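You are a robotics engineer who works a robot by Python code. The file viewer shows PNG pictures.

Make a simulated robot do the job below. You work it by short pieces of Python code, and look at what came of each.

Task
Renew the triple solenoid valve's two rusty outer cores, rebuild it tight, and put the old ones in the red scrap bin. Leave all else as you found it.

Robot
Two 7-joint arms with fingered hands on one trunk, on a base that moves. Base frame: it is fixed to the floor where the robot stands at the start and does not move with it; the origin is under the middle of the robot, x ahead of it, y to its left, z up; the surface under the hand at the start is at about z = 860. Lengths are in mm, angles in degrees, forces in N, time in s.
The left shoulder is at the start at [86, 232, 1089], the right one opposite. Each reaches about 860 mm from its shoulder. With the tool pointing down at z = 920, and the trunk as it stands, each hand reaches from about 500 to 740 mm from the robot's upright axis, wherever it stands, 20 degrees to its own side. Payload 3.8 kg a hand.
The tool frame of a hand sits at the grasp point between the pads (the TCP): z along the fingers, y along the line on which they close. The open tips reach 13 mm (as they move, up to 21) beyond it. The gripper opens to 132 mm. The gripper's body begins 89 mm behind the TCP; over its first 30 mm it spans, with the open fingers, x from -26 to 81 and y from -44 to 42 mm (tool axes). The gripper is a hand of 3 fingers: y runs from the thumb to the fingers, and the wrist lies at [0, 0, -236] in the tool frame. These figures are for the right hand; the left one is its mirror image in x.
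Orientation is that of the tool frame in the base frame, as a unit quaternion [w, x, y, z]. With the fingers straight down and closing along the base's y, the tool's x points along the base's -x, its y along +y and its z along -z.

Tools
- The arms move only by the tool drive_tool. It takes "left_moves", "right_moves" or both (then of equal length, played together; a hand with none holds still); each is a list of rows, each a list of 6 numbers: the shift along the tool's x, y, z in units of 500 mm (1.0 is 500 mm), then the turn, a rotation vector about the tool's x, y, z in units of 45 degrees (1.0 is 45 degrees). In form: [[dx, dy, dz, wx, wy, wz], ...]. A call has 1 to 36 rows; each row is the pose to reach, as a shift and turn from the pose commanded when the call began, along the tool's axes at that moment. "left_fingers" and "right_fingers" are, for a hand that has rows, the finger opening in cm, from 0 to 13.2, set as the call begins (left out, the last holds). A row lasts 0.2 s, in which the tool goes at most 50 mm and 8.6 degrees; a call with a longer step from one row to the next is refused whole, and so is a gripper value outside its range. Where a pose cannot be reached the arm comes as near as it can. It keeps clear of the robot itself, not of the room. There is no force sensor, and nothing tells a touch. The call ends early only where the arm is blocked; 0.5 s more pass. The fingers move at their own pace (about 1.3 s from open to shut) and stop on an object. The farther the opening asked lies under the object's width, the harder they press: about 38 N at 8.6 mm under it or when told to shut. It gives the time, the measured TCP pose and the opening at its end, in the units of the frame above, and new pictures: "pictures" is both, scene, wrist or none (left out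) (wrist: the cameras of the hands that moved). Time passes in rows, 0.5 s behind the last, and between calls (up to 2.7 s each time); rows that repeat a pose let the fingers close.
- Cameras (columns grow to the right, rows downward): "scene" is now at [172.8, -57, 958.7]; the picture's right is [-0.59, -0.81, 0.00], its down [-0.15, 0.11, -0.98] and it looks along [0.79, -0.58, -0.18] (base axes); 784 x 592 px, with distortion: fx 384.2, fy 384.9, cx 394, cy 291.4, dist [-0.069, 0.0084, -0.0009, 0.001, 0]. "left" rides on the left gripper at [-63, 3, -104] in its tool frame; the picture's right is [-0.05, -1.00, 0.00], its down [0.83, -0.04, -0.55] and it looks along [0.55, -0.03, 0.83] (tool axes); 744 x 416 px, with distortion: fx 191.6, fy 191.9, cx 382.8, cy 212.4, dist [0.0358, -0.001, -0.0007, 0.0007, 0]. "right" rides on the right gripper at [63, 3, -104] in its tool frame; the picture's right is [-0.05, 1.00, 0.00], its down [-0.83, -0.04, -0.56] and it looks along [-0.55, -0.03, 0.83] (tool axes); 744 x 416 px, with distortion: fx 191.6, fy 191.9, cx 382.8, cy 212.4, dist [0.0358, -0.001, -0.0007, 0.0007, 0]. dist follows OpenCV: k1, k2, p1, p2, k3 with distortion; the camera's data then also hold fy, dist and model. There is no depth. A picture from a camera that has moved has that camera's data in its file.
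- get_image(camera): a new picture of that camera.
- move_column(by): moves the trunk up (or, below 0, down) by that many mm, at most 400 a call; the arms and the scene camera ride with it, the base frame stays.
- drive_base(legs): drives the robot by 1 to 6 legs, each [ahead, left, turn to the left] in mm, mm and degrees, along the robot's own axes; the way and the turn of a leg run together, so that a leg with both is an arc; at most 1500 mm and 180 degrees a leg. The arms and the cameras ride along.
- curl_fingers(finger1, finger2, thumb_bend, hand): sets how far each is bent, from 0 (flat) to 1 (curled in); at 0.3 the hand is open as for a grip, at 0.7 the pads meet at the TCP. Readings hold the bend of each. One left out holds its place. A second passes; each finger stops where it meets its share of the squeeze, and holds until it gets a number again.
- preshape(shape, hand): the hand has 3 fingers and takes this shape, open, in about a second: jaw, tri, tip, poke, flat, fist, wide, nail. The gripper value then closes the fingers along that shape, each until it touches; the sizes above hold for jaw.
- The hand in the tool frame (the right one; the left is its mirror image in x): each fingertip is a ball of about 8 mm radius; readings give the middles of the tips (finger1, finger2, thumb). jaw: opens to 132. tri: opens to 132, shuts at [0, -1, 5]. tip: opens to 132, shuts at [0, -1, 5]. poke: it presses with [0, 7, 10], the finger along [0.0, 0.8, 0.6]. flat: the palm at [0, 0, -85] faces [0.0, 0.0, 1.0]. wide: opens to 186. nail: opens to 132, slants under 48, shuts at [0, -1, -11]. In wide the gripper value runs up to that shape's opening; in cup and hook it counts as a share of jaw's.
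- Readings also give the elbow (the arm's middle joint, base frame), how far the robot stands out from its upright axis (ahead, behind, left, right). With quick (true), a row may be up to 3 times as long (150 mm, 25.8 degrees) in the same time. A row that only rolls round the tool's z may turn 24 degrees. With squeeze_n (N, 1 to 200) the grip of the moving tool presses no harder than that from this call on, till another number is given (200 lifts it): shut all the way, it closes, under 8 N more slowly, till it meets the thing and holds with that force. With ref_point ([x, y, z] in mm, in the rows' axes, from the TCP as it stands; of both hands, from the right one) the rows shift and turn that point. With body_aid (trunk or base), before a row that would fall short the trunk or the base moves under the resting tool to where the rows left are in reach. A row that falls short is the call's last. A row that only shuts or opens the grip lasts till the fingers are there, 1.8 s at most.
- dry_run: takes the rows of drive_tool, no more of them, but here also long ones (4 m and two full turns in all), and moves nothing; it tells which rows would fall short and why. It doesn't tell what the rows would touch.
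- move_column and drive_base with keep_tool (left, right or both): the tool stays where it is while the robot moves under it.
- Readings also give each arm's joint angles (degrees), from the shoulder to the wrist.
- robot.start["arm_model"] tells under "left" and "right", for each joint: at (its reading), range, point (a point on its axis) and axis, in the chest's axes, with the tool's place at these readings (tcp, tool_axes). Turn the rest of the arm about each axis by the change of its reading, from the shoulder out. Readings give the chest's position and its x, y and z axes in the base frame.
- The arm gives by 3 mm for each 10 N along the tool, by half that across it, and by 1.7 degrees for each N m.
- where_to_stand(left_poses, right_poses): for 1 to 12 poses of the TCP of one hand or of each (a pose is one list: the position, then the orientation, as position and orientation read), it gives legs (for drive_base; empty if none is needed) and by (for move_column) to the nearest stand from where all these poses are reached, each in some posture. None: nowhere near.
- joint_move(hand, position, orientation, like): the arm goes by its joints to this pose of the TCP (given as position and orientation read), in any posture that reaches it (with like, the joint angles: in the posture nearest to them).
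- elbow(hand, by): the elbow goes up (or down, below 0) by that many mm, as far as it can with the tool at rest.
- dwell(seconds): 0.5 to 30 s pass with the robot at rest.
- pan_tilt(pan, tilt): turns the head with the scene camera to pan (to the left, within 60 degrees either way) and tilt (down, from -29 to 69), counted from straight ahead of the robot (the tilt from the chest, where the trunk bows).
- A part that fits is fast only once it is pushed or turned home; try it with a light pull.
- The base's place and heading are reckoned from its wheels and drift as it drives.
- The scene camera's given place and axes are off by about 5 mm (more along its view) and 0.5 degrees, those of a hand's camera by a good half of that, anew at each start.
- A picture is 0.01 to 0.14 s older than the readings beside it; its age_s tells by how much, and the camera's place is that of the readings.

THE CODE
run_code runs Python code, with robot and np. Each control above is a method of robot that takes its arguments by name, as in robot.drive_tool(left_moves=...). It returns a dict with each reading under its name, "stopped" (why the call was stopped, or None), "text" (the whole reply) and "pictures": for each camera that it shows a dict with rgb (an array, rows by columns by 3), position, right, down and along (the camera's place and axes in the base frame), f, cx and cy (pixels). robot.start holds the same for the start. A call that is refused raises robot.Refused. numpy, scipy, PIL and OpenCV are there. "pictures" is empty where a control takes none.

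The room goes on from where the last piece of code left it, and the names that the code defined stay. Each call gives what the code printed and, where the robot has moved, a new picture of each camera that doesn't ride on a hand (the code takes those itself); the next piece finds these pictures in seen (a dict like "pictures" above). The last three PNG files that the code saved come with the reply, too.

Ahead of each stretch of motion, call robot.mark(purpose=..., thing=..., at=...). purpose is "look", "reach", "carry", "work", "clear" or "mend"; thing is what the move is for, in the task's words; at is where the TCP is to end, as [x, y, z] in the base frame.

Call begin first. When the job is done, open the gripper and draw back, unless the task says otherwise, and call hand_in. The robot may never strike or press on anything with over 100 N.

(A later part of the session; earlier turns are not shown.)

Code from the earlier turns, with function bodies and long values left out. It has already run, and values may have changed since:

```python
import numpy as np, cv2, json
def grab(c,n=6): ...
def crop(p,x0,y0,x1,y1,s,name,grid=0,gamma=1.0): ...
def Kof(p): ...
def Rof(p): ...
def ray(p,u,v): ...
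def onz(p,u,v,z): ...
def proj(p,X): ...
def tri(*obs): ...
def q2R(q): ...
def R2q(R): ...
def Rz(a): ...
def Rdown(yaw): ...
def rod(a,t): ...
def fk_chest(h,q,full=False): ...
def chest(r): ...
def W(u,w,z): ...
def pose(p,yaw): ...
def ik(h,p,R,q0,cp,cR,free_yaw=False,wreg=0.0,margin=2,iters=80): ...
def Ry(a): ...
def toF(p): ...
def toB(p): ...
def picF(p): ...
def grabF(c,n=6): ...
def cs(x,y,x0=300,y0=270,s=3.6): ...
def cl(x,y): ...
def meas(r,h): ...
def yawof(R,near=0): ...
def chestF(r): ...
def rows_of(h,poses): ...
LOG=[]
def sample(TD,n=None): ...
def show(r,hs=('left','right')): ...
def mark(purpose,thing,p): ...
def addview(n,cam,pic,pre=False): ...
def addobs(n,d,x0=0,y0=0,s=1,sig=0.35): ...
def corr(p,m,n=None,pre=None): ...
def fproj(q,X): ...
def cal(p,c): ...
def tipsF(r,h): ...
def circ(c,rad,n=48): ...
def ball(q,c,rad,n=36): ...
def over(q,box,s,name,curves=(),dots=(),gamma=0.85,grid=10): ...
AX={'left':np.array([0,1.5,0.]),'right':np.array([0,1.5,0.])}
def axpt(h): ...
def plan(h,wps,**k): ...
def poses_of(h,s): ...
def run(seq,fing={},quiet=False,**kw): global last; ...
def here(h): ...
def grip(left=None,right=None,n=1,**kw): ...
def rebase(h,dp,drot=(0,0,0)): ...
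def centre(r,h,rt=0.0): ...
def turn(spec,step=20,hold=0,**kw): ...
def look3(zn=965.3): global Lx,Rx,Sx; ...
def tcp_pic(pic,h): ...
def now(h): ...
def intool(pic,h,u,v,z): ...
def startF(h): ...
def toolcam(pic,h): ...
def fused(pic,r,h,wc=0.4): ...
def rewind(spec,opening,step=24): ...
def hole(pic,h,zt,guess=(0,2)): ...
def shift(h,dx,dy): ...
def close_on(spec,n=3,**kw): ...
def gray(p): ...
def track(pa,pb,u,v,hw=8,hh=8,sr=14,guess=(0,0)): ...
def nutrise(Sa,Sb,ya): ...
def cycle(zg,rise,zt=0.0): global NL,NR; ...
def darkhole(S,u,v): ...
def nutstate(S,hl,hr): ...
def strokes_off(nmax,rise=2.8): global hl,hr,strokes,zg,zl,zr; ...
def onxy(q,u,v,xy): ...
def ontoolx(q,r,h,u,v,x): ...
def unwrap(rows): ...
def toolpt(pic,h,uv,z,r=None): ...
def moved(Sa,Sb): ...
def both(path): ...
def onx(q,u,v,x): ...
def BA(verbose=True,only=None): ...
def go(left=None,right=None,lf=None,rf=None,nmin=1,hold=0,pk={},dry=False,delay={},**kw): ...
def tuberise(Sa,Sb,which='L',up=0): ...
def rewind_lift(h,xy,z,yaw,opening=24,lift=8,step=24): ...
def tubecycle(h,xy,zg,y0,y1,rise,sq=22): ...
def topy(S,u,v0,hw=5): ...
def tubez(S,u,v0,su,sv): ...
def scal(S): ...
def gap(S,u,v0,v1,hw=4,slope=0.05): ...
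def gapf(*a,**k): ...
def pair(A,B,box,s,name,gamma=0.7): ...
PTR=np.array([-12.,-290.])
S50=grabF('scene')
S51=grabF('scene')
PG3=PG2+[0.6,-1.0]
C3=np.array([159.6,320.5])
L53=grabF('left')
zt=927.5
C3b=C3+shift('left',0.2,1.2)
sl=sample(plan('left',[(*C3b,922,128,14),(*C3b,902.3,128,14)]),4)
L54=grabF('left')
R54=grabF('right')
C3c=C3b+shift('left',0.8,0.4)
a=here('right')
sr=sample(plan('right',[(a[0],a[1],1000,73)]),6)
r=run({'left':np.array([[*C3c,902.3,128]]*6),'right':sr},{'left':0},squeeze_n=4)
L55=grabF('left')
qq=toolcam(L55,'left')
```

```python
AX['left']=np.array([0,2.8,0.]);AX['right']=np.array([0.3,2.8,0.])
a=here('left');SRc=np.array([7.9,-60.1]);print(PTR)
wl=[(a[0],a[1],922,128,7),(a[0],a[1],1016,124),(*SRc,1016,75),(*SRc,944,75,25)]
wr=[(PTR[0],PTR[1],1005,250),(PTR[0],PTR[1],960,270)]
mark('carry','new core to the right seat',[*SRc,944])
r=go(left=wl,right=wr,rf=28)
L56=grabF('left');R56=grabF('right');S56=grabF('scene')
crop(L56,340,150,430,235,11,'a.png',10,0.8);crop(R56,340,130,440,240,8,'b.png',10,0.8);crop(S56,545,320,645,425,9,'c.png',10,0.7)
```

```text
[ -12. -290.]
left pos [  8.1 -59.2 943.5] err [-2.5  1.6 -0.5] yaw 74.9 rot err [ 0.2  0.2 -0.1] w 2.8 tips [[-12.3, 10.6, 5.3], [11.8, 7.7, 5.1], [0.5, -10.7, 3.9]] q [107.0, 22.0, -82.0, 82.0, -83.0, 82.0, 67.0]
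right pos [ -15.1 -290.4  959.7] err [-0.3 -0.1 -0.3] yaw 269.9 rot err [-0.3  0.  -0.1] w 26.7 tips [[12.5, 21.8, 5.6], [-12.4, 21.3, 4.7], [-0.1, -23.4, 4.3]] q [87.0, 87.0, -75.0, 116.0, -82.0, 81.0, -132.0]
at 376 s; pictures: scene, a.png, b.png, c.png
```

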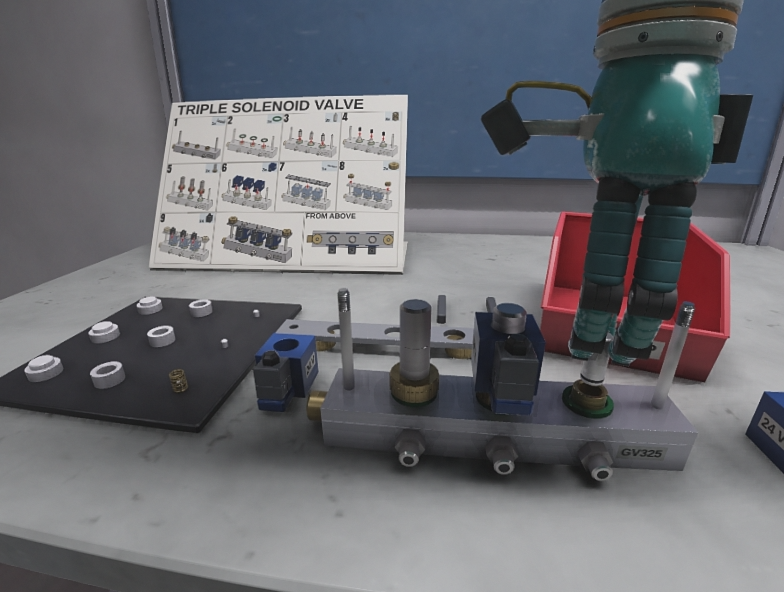

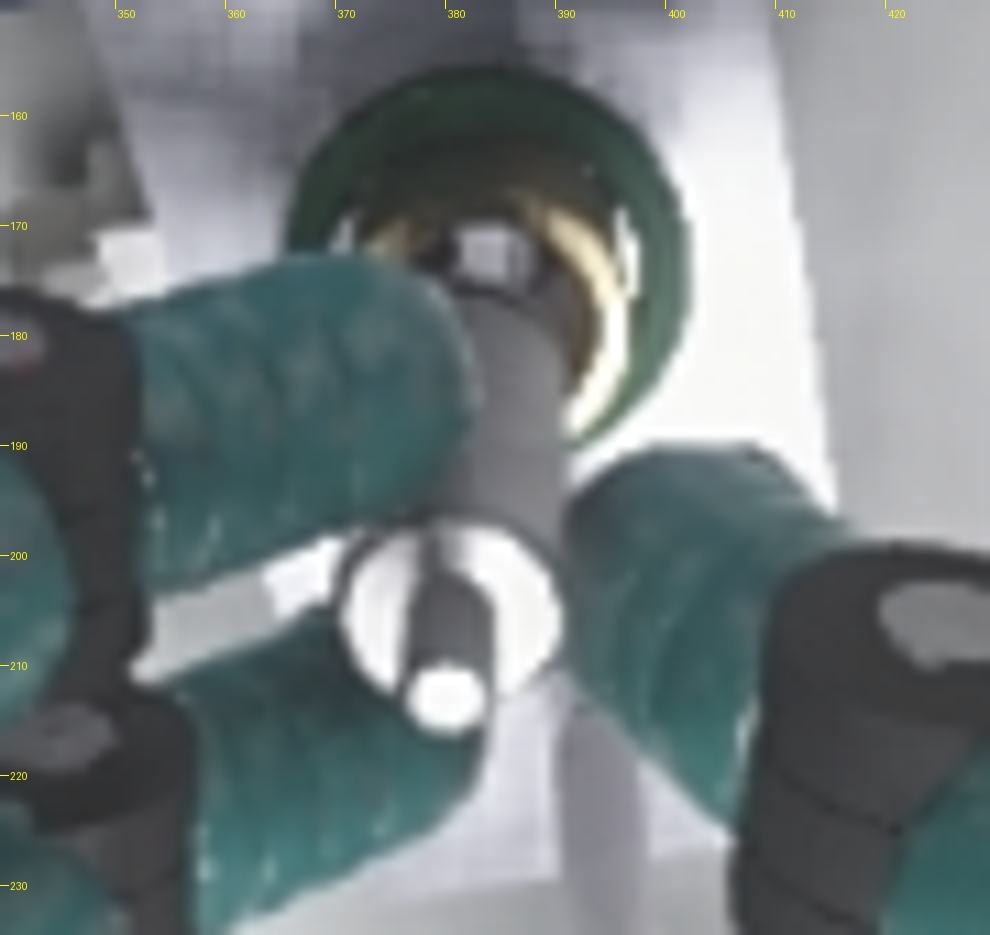

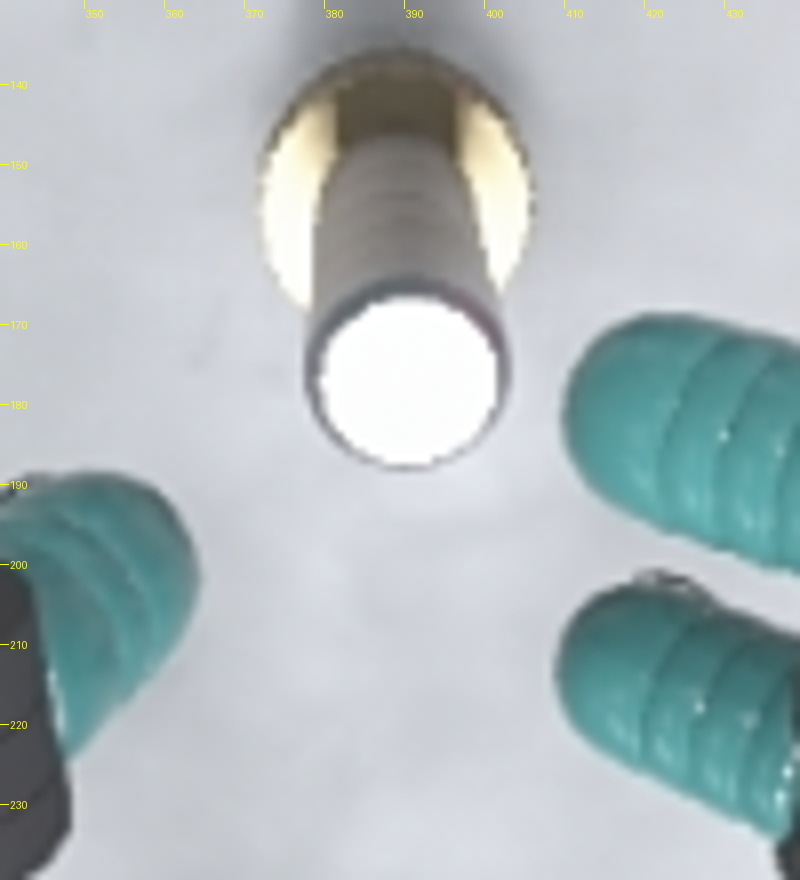

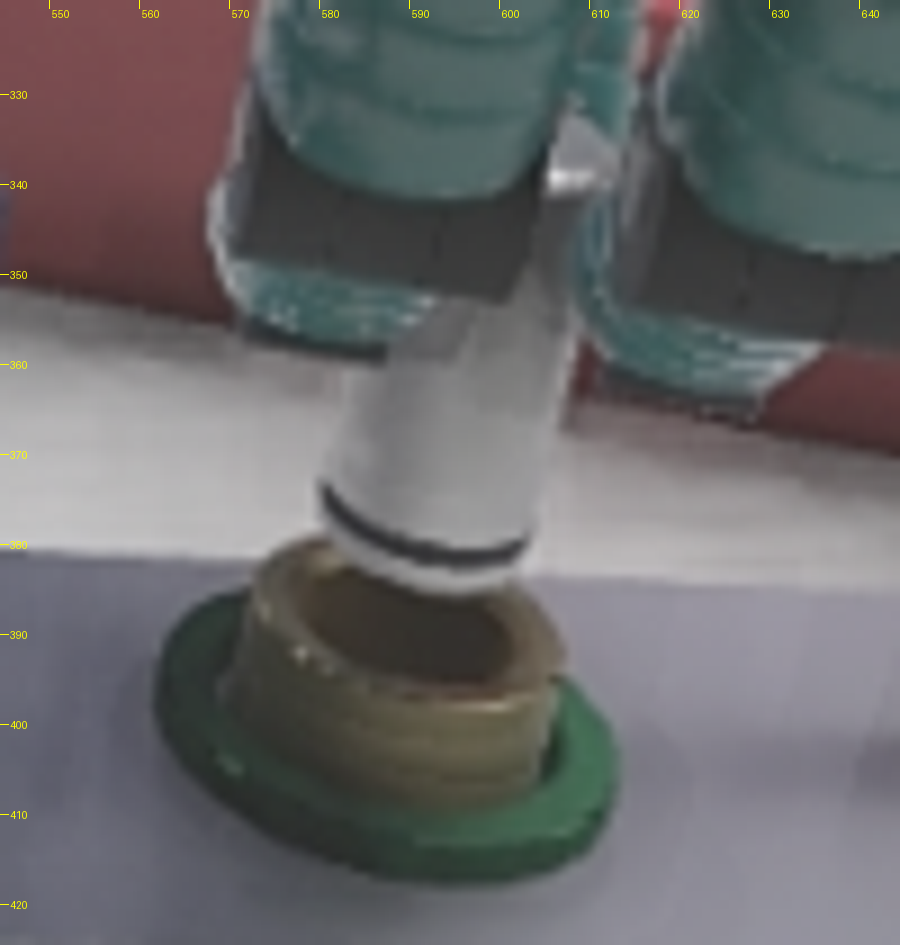

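```python
qq=toolcam(L56,'left');zt=943.5
print('core top',onz(qq,380.2,213,-8.3),'sh',onz(qq,380.5,205.2,0.7))
print('seal',onz(qq,383.8,173.6,zt-895),'boss',onz(qq,383.6,178.5,zt-903.4))
over(qq,(355,150,410,220),14,'a.png',[circ((0,0.6,zt-903.4),10),circ((0,0.6,zt-895),15.5),circ((0.8,2.0,zt-911),6.7),circ((0,0.6,zt-903.4),7.2)])
q=scal(S56)
b=onz(q,589.6,387.8,903.4);print(b,q.get('n'))
over(q,(555,345,625,425),12,'b.png',[circ(b,10),circ(b,7.2),circ(b+[0,0,7.2],6.7),circ(b+[0,0,20],6.7)],gamma=0.7)
qr=toolcam(R56,'right');print('tube',onz(qr,390.5,176.8,959.7-925),onz(qr,389,155.5,959.7-875))
```

```text
core top [ 1.1  2.9 -8.3] sh [1.2 2.8 0.7]
seal [-0.5  0.5 48.5] boss [ 0.2  0.7 40.1]
a.png origin 355 150 scale 14
[  8.6 -59.6 903.4] 6
b.png origin 555 345 scale 12
tube [ 1.6  4.8 34.7] [ 2.2  4.9 84.7]
at 376 s; pictures: a.png, b.png
```

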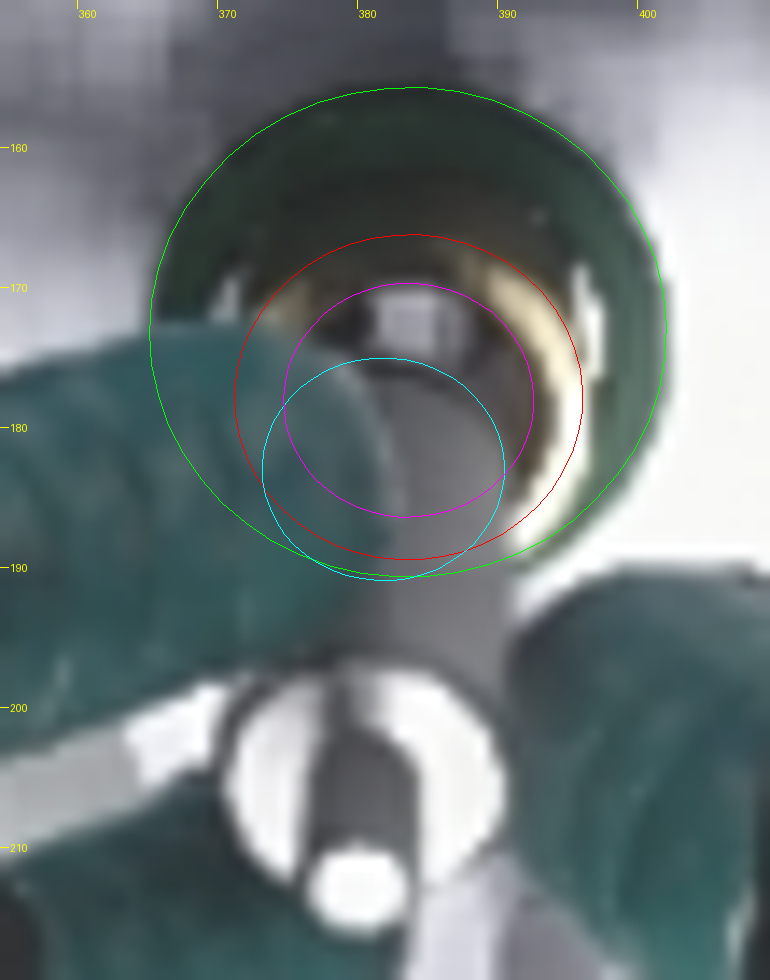

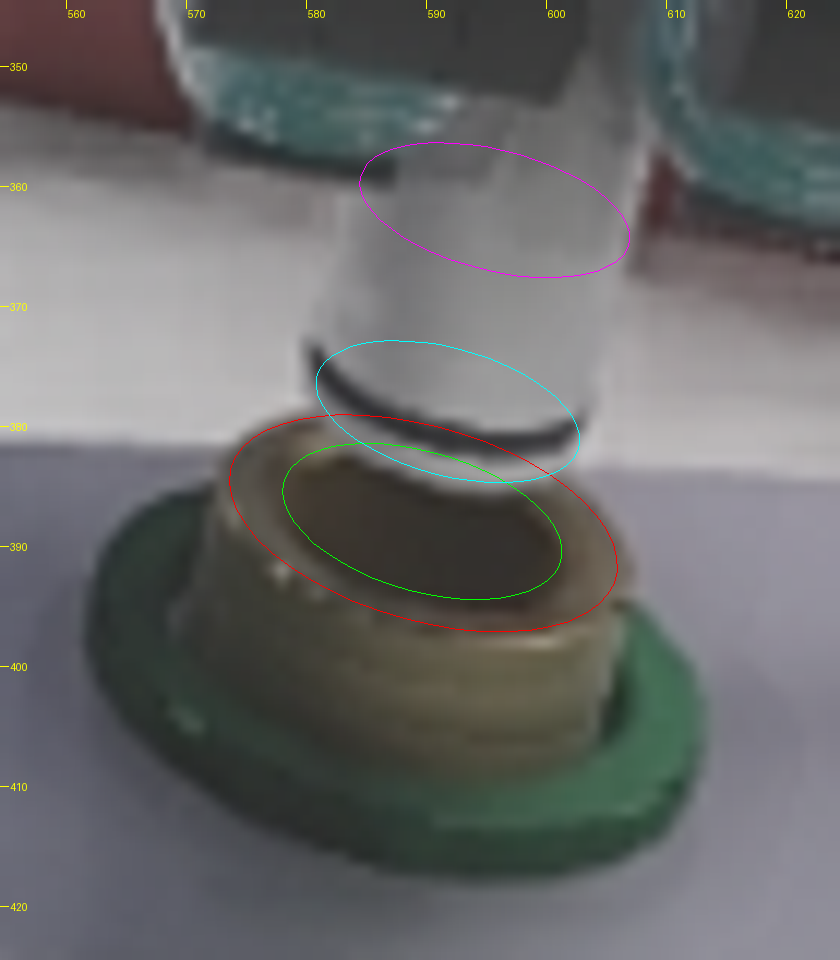

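```python
print(onz(qr,391.9,205.4,-5))
SRd=SRc+shift('left',-0.3,-1.0);PT2=np.array(PTR[:2])+shift('right',1.0,0.4);print(SRd,PT2)
mark('carry','new core into the right seat',[*SRd,917.3])
zs=[943.5,941,938,935.5,933,930,926,922,919,917.3]
sl=np.array([[*SRd,z,75] for z in zs])
sr=sample(plan('right',[(*PT2,950,270,12),(*PT2,921,270,12)]),len(zs))
r=run({'left':sl,'right':sr})
L57=grabF('left');R57=grabF('right');S57=grabF('scene')
qq=toolcam(L57,'left')
over(qq,(350,160,415,230),13,'a.png',[circ((1.2,2.8,0.7),6.7),circ((1.1,2.9,-8.3),3),circ((0.5,2,917-895),15.5)]);crop(R57,340,150,440,240,8,'b.png',10,0.8);crop(S57,545,340,645,425,9,'c.png',10,0.7)
```

```text
[ 0.6  4.3 -5. ]
[  8.9 -60.1] [ -11.6 -289. ]
left pos [  9.9 -59.6 918.1] err [-1.8  1.2  0.8] yaw 74.9 rot err [ 0.1  0.1 -0.1] w 3.4 tips [[-11.9, 9.5, 5.0], [11.8, 7.7, 5.1], [0.5, -10.7, 3.9]] q [104.0, 20.0, -84.0, 81.0, -85.0, 80.0, 66.0]
right pos [ -15.  -289.7  920.9] err [-0.6 -0.4 -0.1] yaw 269.7 rot err [-0.1  0.1 -0.3] w 26.7 tips [[12.5, 21.8, 5.6], [-12.4, 21.3, 4.7], [-0.1, -23.4, 4.3]] q [84.0, 85.0, -79.0, 116.0, -86.0, 76.0, -131.0]
a.png origin 350 160 scale 13
at 378 s; pictures: scene, a.png, b.png, c.png
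```

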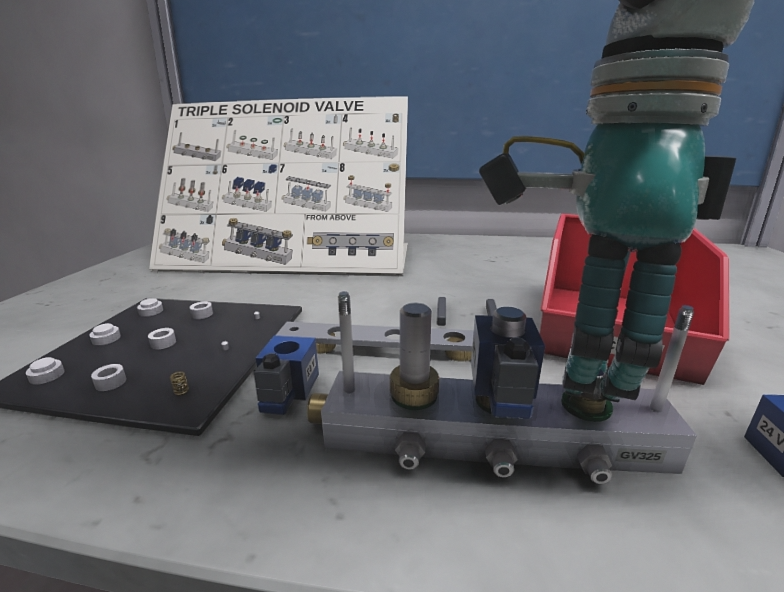

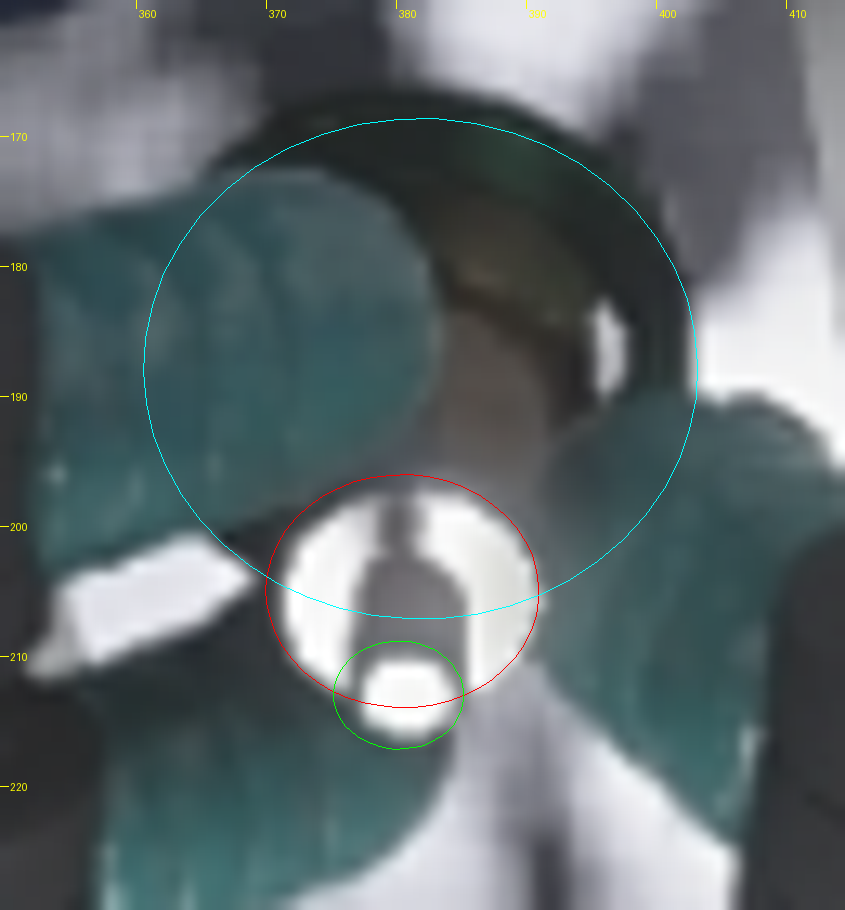

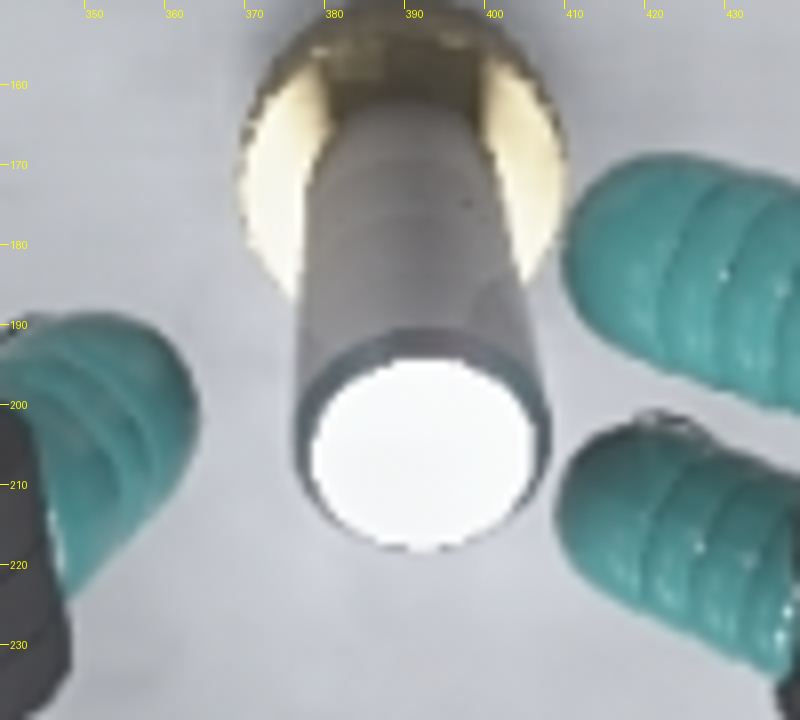

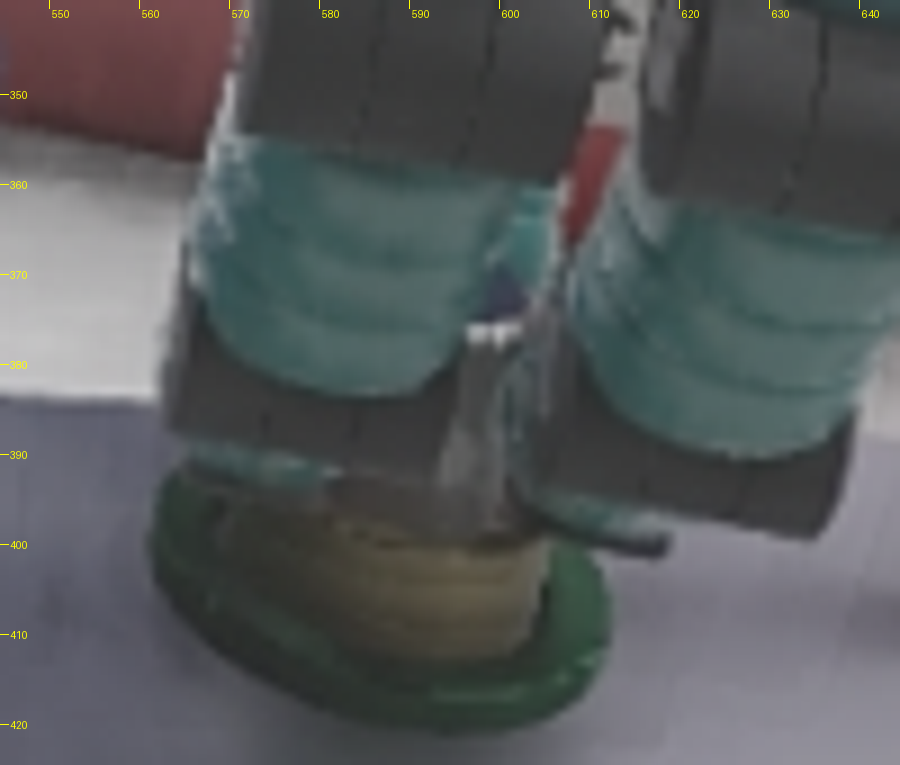

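```python
print([ (l[1]['chest position'],l[1]['head pan, tilt']) for l in LOG[-6:]])
mark('clear','new core',[*SRd,917.3])
r=run({'left':np.array([here('left')]*2),'right':np.array([here('right')]*2)},{'left':17,'right':0},squeeze_n=12)
print(centre(r,'right',0.5))
L58=grabF('left');R58=grabF('right')
AX['left']=np.array([0,3.3,0.])
a=here('left')
PGs=PG3+np.array([-0.2,-0.3]);print(PGs)
wl=[(a[0],a[1],935,75,12),(a[0],a[1],1000,75),(*PGs,1000,132),(*PGs,912,132)]
mark('reach','spring of the right core',[*PGs,886.4])
r=go(left=wl)
L59=grabF('left');S59=grabF('scene')
crop(L58,340,160,420,235,10,'a.png',10,0.8);crop(L59,340,150,430,235,10,'b.png',10,0.8);crop(S59,380,280,660,430,4,'c.png',10,0.7)
```

```text
[([123.8, -244.9, 1169.3], [8.0, 22.1]), ([123.6, -244.8, 1169.8], [8.0, 22.1]), ([123.5, -244.8, 1169.8], [8.0, 22.1]), ([123.4, -244.8, 1170.0], [8.0, 22.1]), ([122.0, -244.8, 1170.6], [8.0, 22.1]), ([120.4, -243.8, 1172.3], [8.0, 22.1])]
left pos [ 11.2 -59.9 917.9] err [-0.4  0.9  0.6] yaw 74.9 rot err [ 0.2  0.2 -0.1] w 17.5 tips [[-12.1, 16.9, 5.4], [11.9, 17.0, 5.1], [-0.7, -17.5, 4.4]] q [104.0, 20.0, -84.0, 81.0, -85.0, 80.0, 66.0]
right pos [ -14.8 -289.7  920.8] err [-0.4 -0.4 -0.2] yaw 269.7 rot err [-0.2 -0.  -0.3] w 9.1 tips [[12.5, 13.2, 5.0], [-12.3, 15.4, 5.8], [0.1, -12.9, 4.4]] q [84.0, 85.0, -79.0, 116.0, -86.0, 76.0, -131.0]
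(array([-0.8,  3.9,  5.1]), array([ -11. , -290.6,  915.7]), np.float64(16.3))
[ 19.5 248. ]
left pos [ 20.7 249.3 911.4] err [-1.2 -0.9 -0.6] yaw 131.9 rot err [ 0.1  0.1 -0.1] w 17.5 tips [[-12.1, 16.9, 5.4], [11.9, 17.0, 5.1], [-0.7, -17.5, 4.4]] q [94.0, 70.0, -86.0, 110.0, -86.0, 76.0, 102.0]
at 384 s; pictures: scene, a.png, b.png, c.png
```

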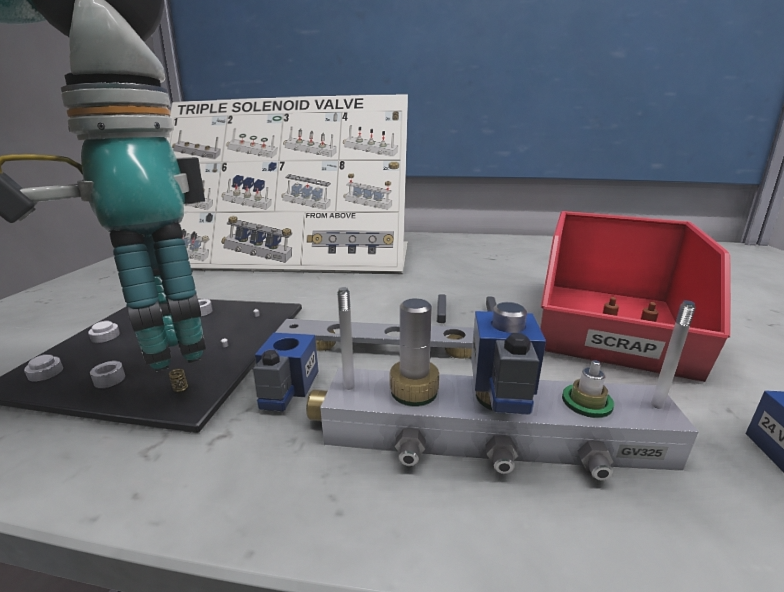

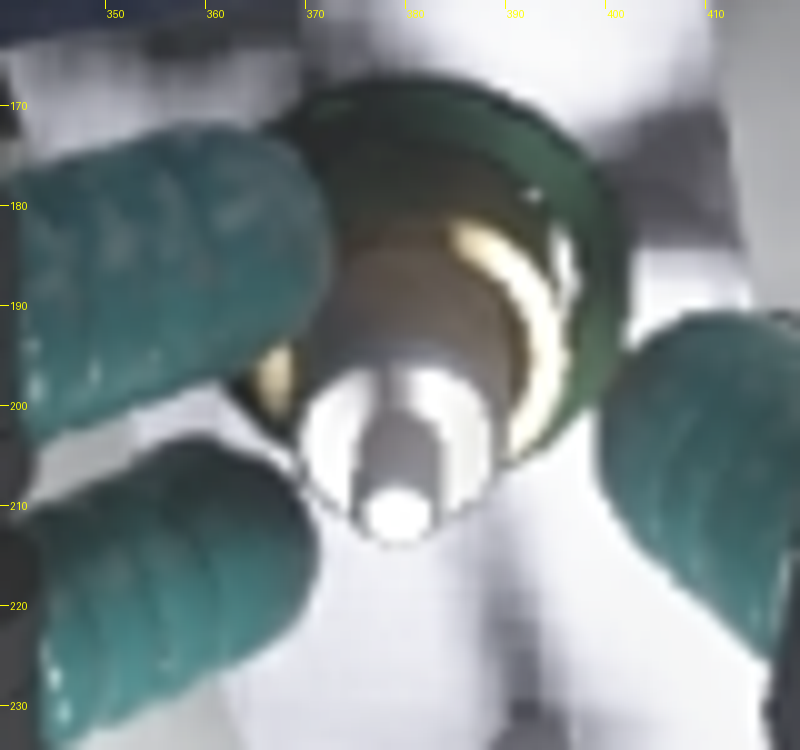

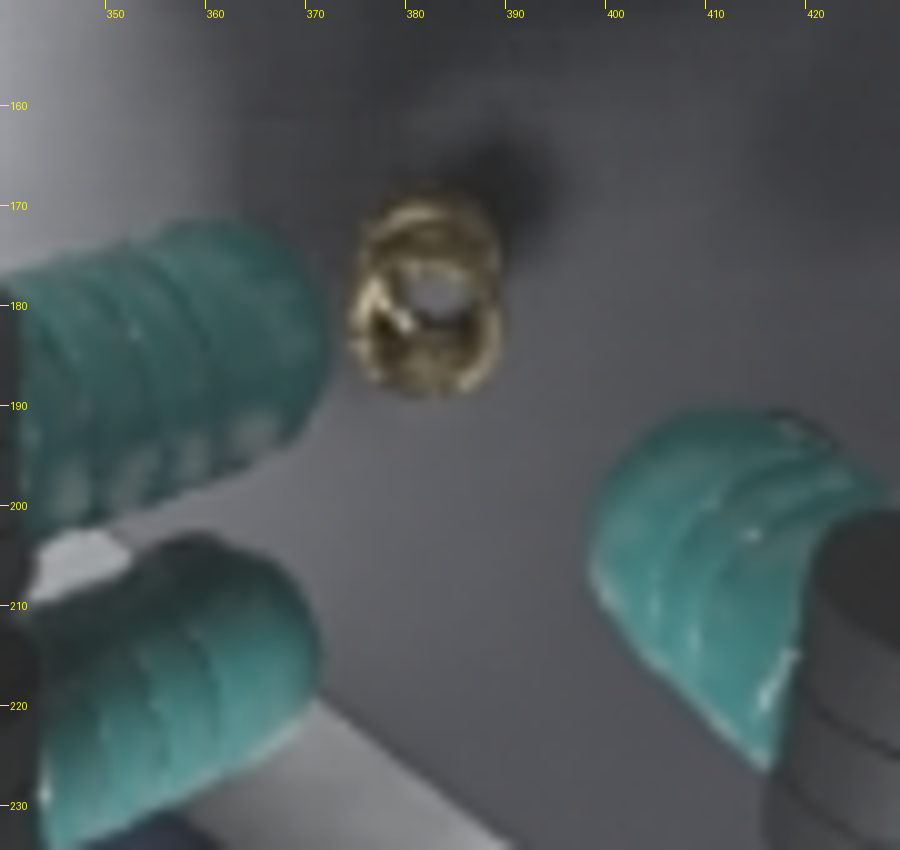

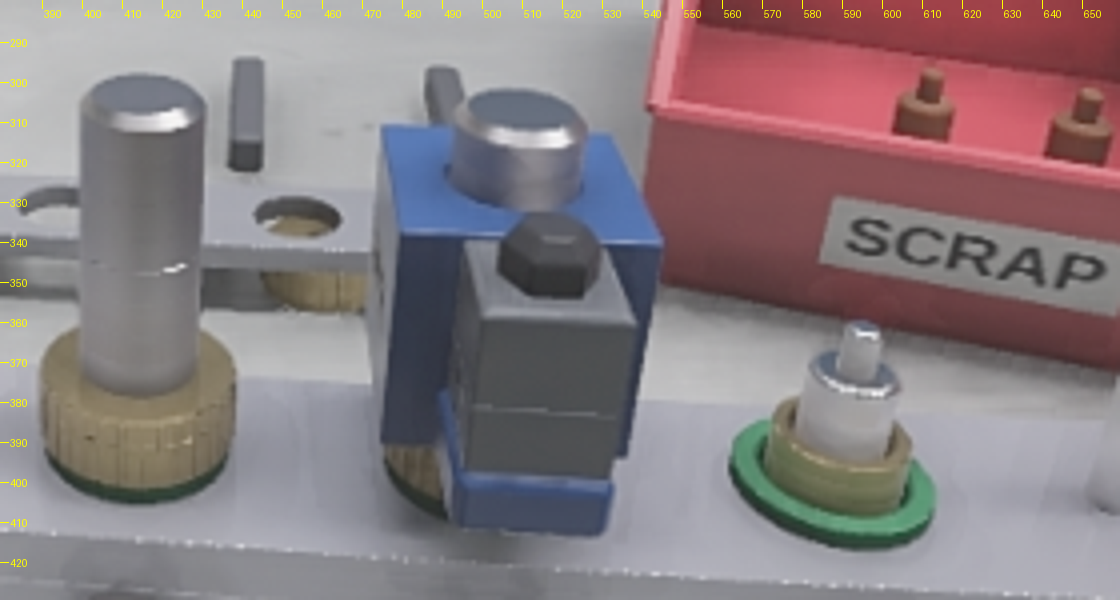

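```python
pair(S50,S59,(555,345,625,425),7,'a.png')
qq=toolcam(L59,'left');zt=911.6
print('spring',onz(qq,382.2,182.3,zt-885.5),onz(qq,382.6,175.5,zt-870))
q8=toolcam(L58,'left');print('core in L58',onz(q8,379.2,211,917.7-925),onz(q8,379.3,203.8,917.7-916))
```

```text
spring [-3.   1.9 26.1] [-1.7  1.6 41.6]
core in L58 [ 0.3  3.5 -7.3] [0.8 3.6 1.7]
at 384 s; pictures: a.png
```

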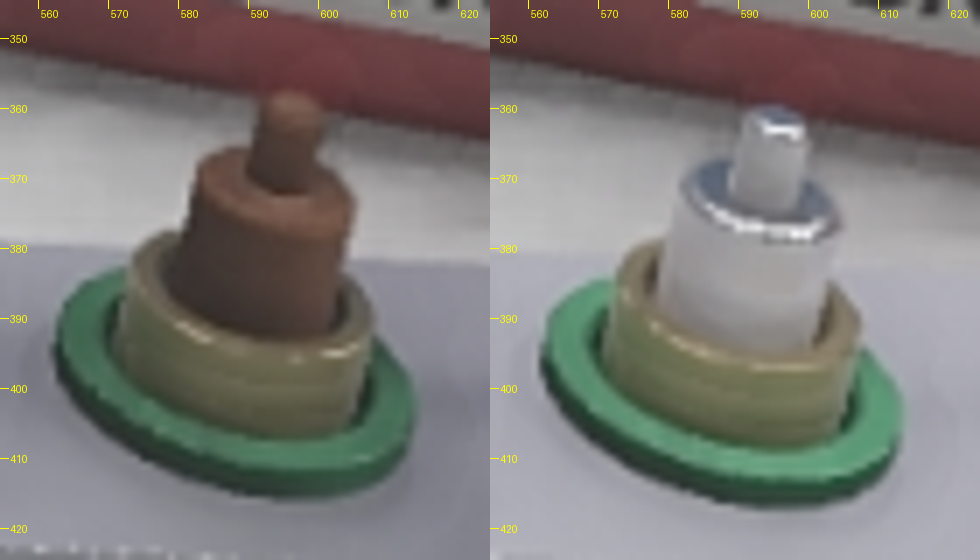

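```python
PGt=PGs+shift('left',-0.9,-0.8)
r=go(left=[(*PGt,905,132,12),(*PGt,886.4,132,12)])
L60=grabF('left');qq=toolcam(L60,'left')
over(qq,(350,170,415,230),13,'a.png',[circ((0.1,3.6,0.5),5.6),circ((0.1,3.6,16),5.6)])
```

```text
left pos [ 19.5 252.1 884.7] err [-2.4  0.7 -1.7] yaw 131.9 rot err [ 0.   0.1 -0.1] w 17.5 tips [[-12.1, 16.9, 5.4], [11.9, 17.0, 5.1], [-0.7, -17.5, 4.4]] q [91.0, 68.0, -87.0, 110.0, -89.0, 73.0, 102.0]
a.png origin 350 170 scale 13
at 385 s; pictures: scene, a.png
```

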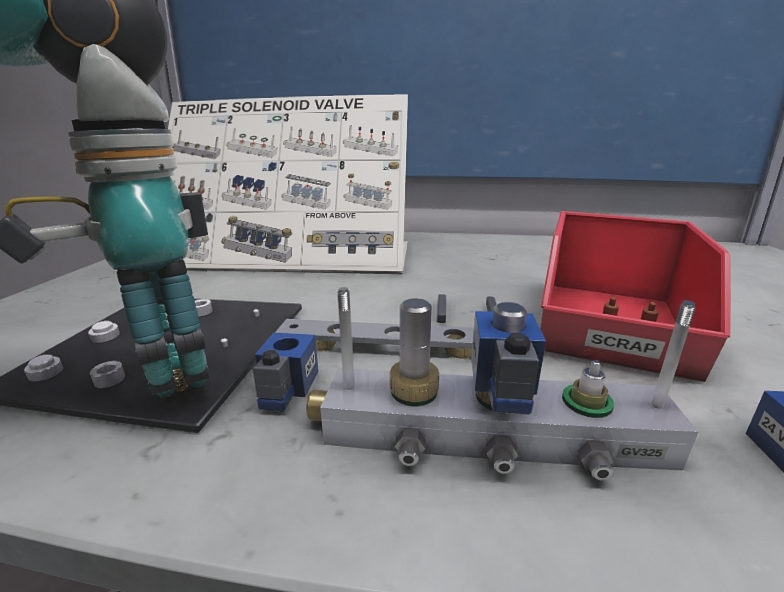

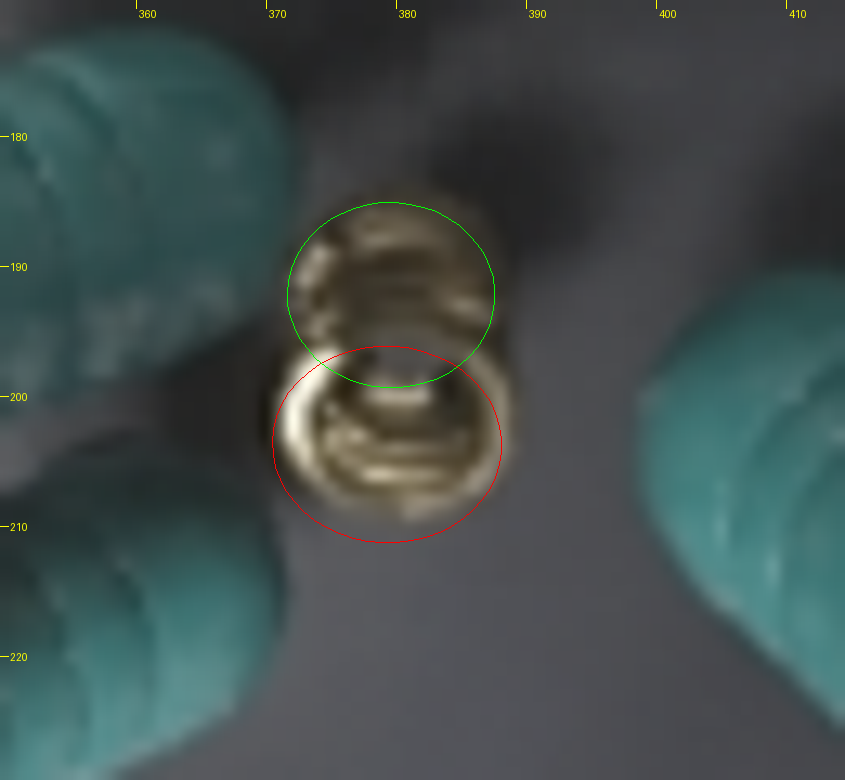

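```python
PGu=PGt+shift('left',-0.7,-0.2)
r=close_on({'left':(PGu,886.4)},n=3,squeeze_n=4);print(centre(r,'left',0.5))
L61=grabF('left');qq=toolcam(L61,'left')
over(qq,(350,170,415,230),13,'a.png',[circ((0.1,3.6,0.5),5.6),circ((0.1,3.6,16),5.6)])
```

```text
left pos [ 21.4 252.6 887. ] err [-0.2  0.5  0.6] yaw 131.9 rot err [ 0.1  0.1 -0.1] w 0.0 tips [[-11.7, 7.6, 5.2], [12.4, 6.3, 5.0], [-0.6, -8.7, 4.1]] q [91.0, 69.0, -87.0, 110.0, -89.0, 73.0, 102.0]
(array([0.2, 4.2, 4.8]), array([ 18.5, 249.7, 882.2]), np.float64(12.4))
a.png origin 350 170 scale 13
at 386 s; pictures: scene, a.png
```

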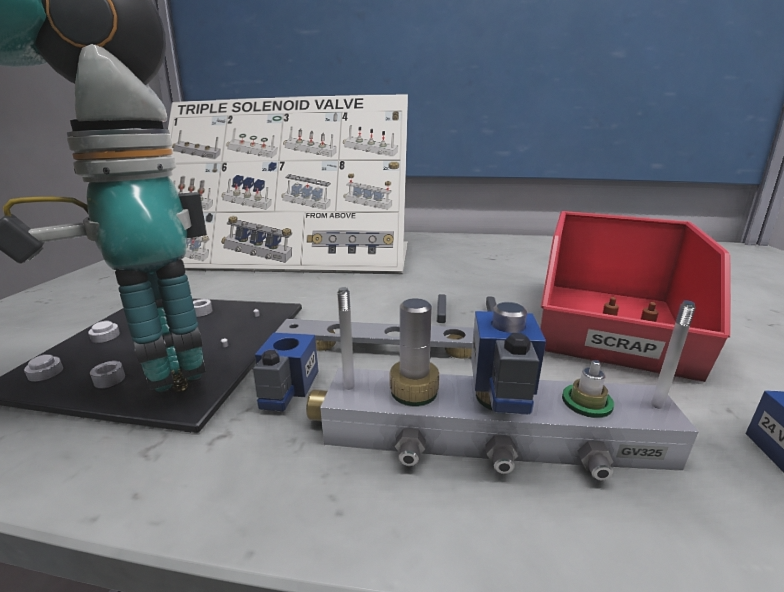

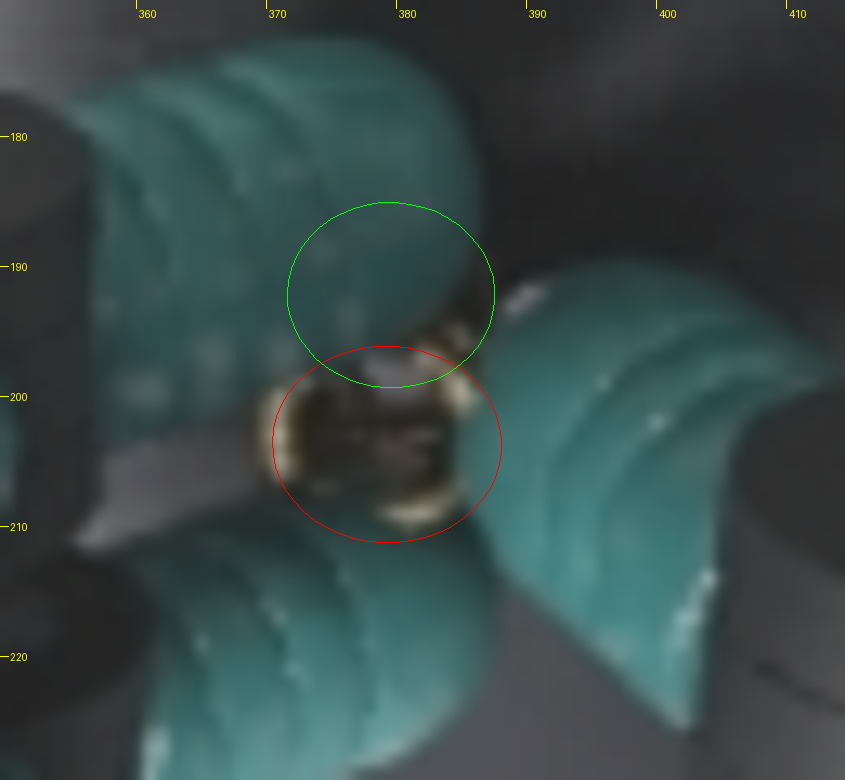

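```python
mark('carry','spring onto the new right core',[8.5,-60,932.4])
r=run({'left':np.array([[*PGu,z,132] for z in (887.5,890,892)])})
L62=grabF('left');S62=grabF('scene');qq=toolcam(L62,'left')
over(qq,(350,170,415,230),13,'a.png',[circ((0.1,3.6,0.5),5.6),circ((0.1,3.6,16),5.6)]);pair(S51,S62,(150,345,210,400),8,'b.png',0.55)
```

```text
left pos [ 20.1 252.1 893.9] err [-1.5  0.1  1.9] yaw 131.9 rot err [ 0.1  0.1 -0.1] w 0.0 tips [[-11.7, 7.6, 5.2], [12.4, 6.3, 5.0], [-0.6, -8.7, 4.1]] q [92.0, 69.0, -86.0, 110.0, -88.0, 74.0, 102.0]
a.png origin 350 170 scale 13
at 387 s; pictures: scene, a.png, b.png
```

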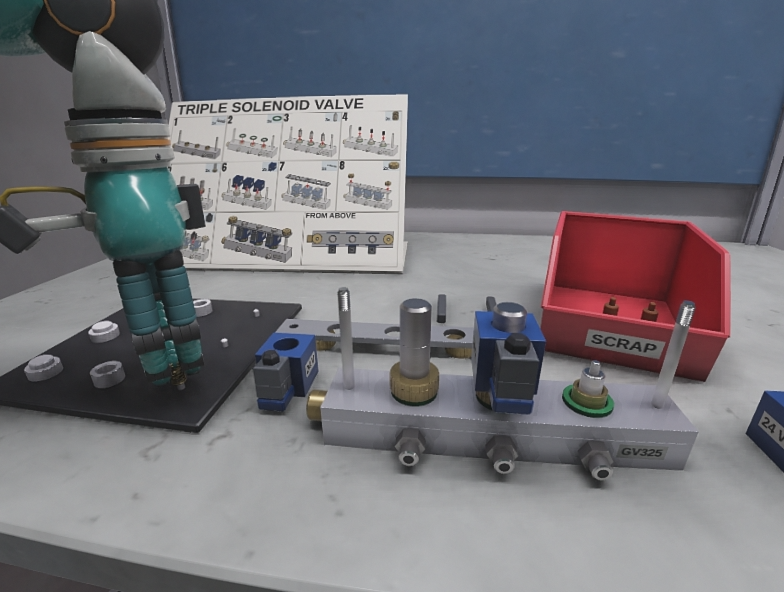

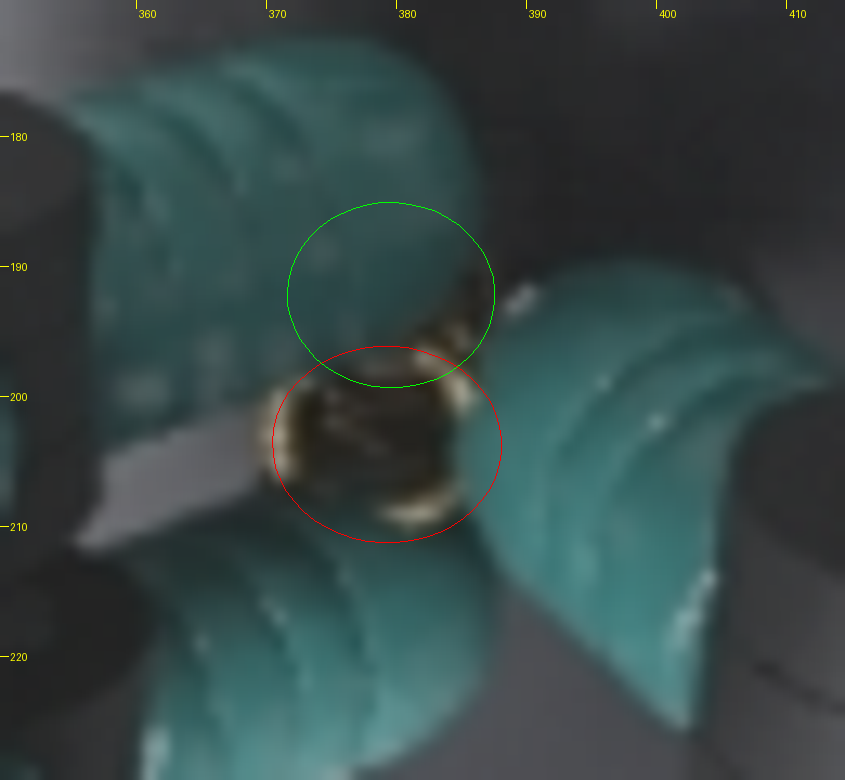

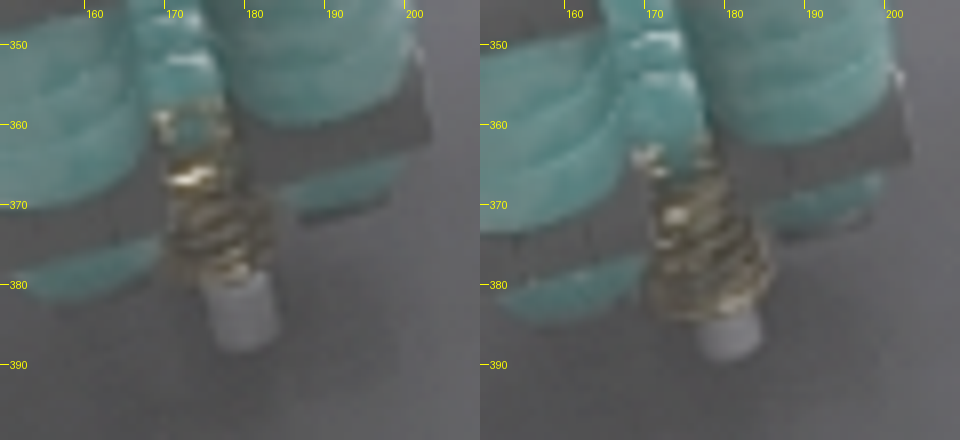

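```python
AX['left']=np.array([0,3.3,0.]);a=here('left')
SRe=SRd+[0.0,0.0]
wl=[(a[0],a[1],902,132,8),(a[0],a[1],1005,132),(*SRe,1005,75),(*SRe,947.5,75,25)]
r=go(left=wl,hold=1)
L63=grabF('left');S63=grabF('scene');qq=toolcam(L63,'left')
over(qq,(350,155,415,225),13,'a.png',[circ((0.3,4,1.7),5.6),circ((0.3,4,17.5),5.6),circ((0.3,3.5,947-895),15.5)]);crop(S63,555,320,635,420,10,'b.png',10,0.6)
```

```text
left pos [ 11.3 -59.4 948.4] err [-0.8  1.5  0.9] yaw 74.8 rot err [ 0.2  0.2 -0.2] w 0.0 tips [[-11.7, 7.6, 5.2], [11.7, 4.7, 5.6], [-0.6, -8.7, 4.1]] q [107.0, 22.0, -81.0, 81.0, -83.0, 83.0, 66.0]
a.png origin 350 155 scale 13
at 391 s; pictures: scene, a.png, b.png
```

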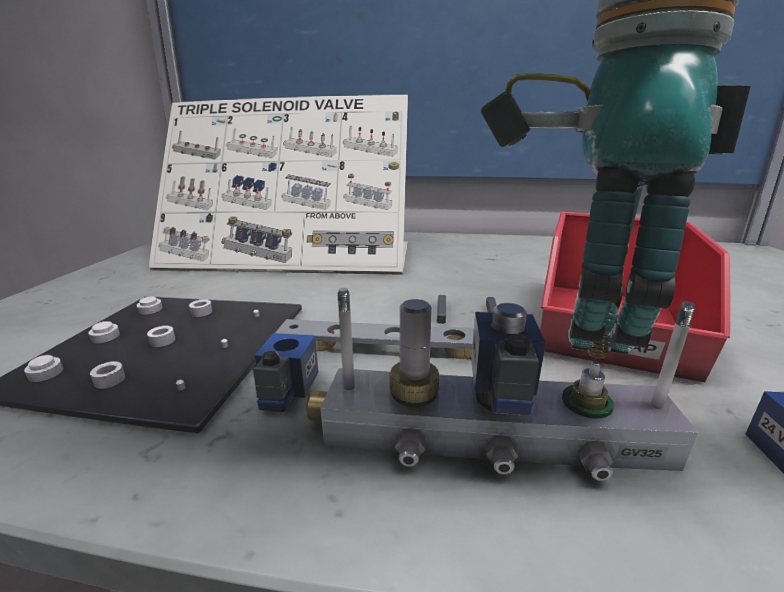

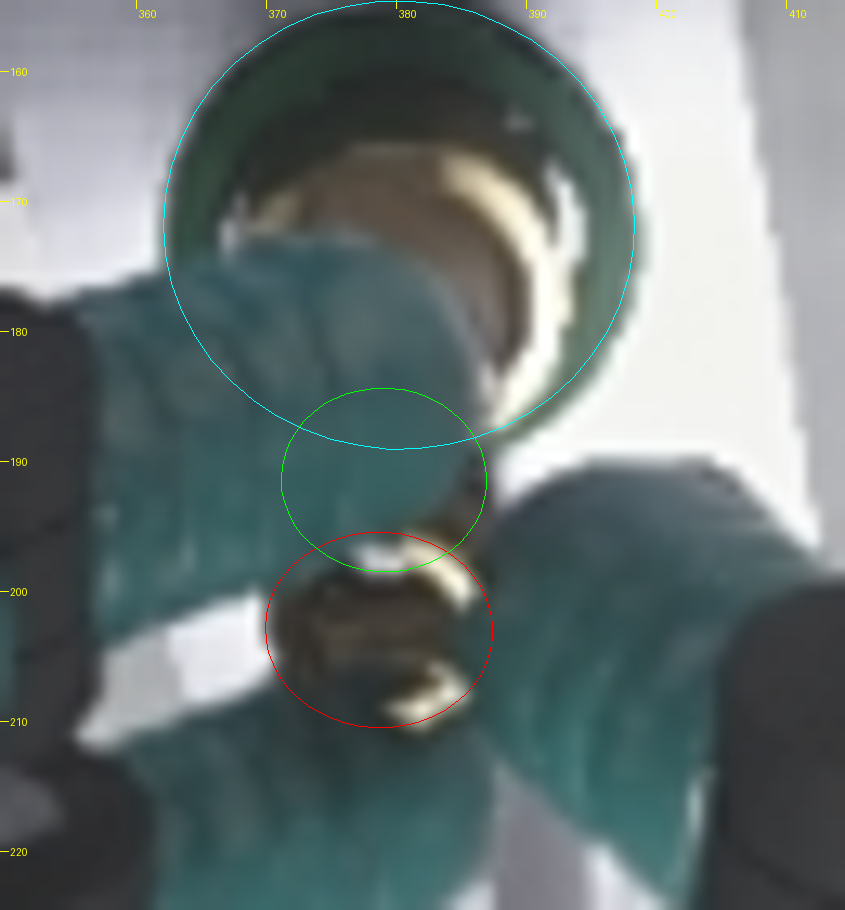

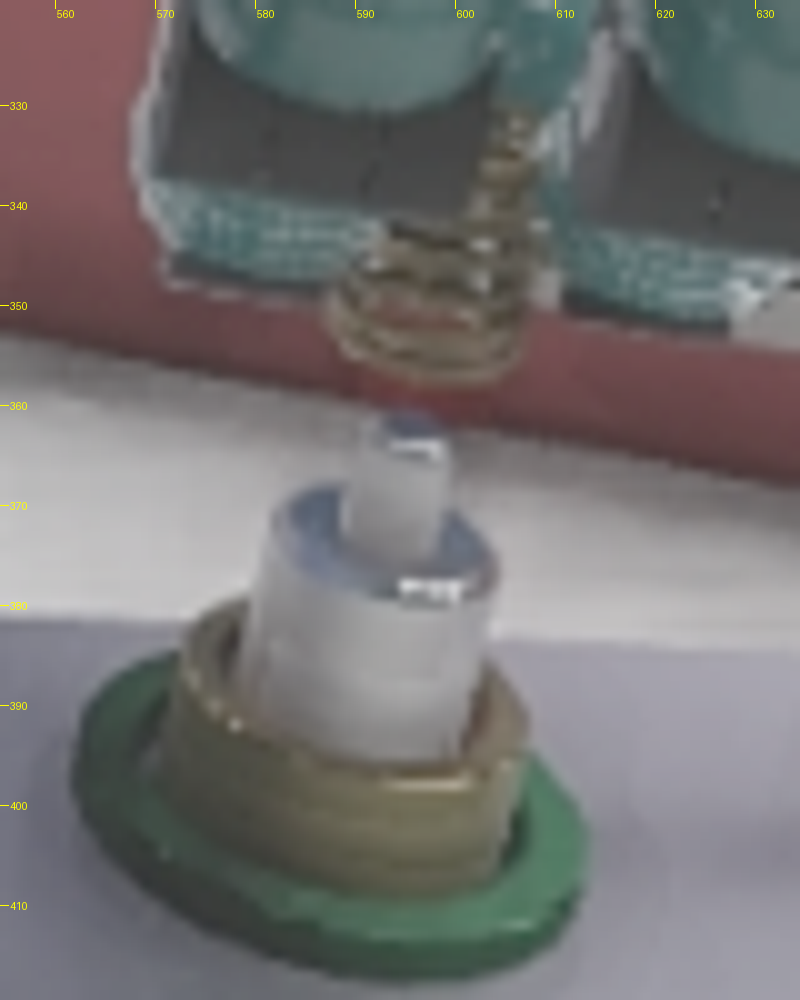

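```python
r=run({'left':np.array([[*SRe,z,75] for z in (946,943,940,937,934.8,933.6)])})
L64=grabF('left');S64=grabF('scene');qq=toolcam(L64,'left')
over(qq,(350,155,415,225),13,'a.png',[circ((0.3,4,1.7),5.6),circ((0.3,4,17.5),5.6),circ((0.3,3.5,933.6-895),15.5)]);crop(S64,555,320,635,420,10,'b.png',10,0.6)
```

```text
left pos [ 11.1 -59.8 933.7] err [-1.   1.2  0.1] yaw 74.8 rot err [ 0.2  0.2 -0.2] w 0.0 tips [[-11.7, 7.6, 5.2], [11.7, 4.7, 5.6], [-0.6, -8.7, 4.1]] q [106.0, 21.0, -82.0, 81.0, -84.0, 82.0, 66.0]
a.png origin 350 155 scale 13
at 392 s; pictures: scene, a.png, b.png
```

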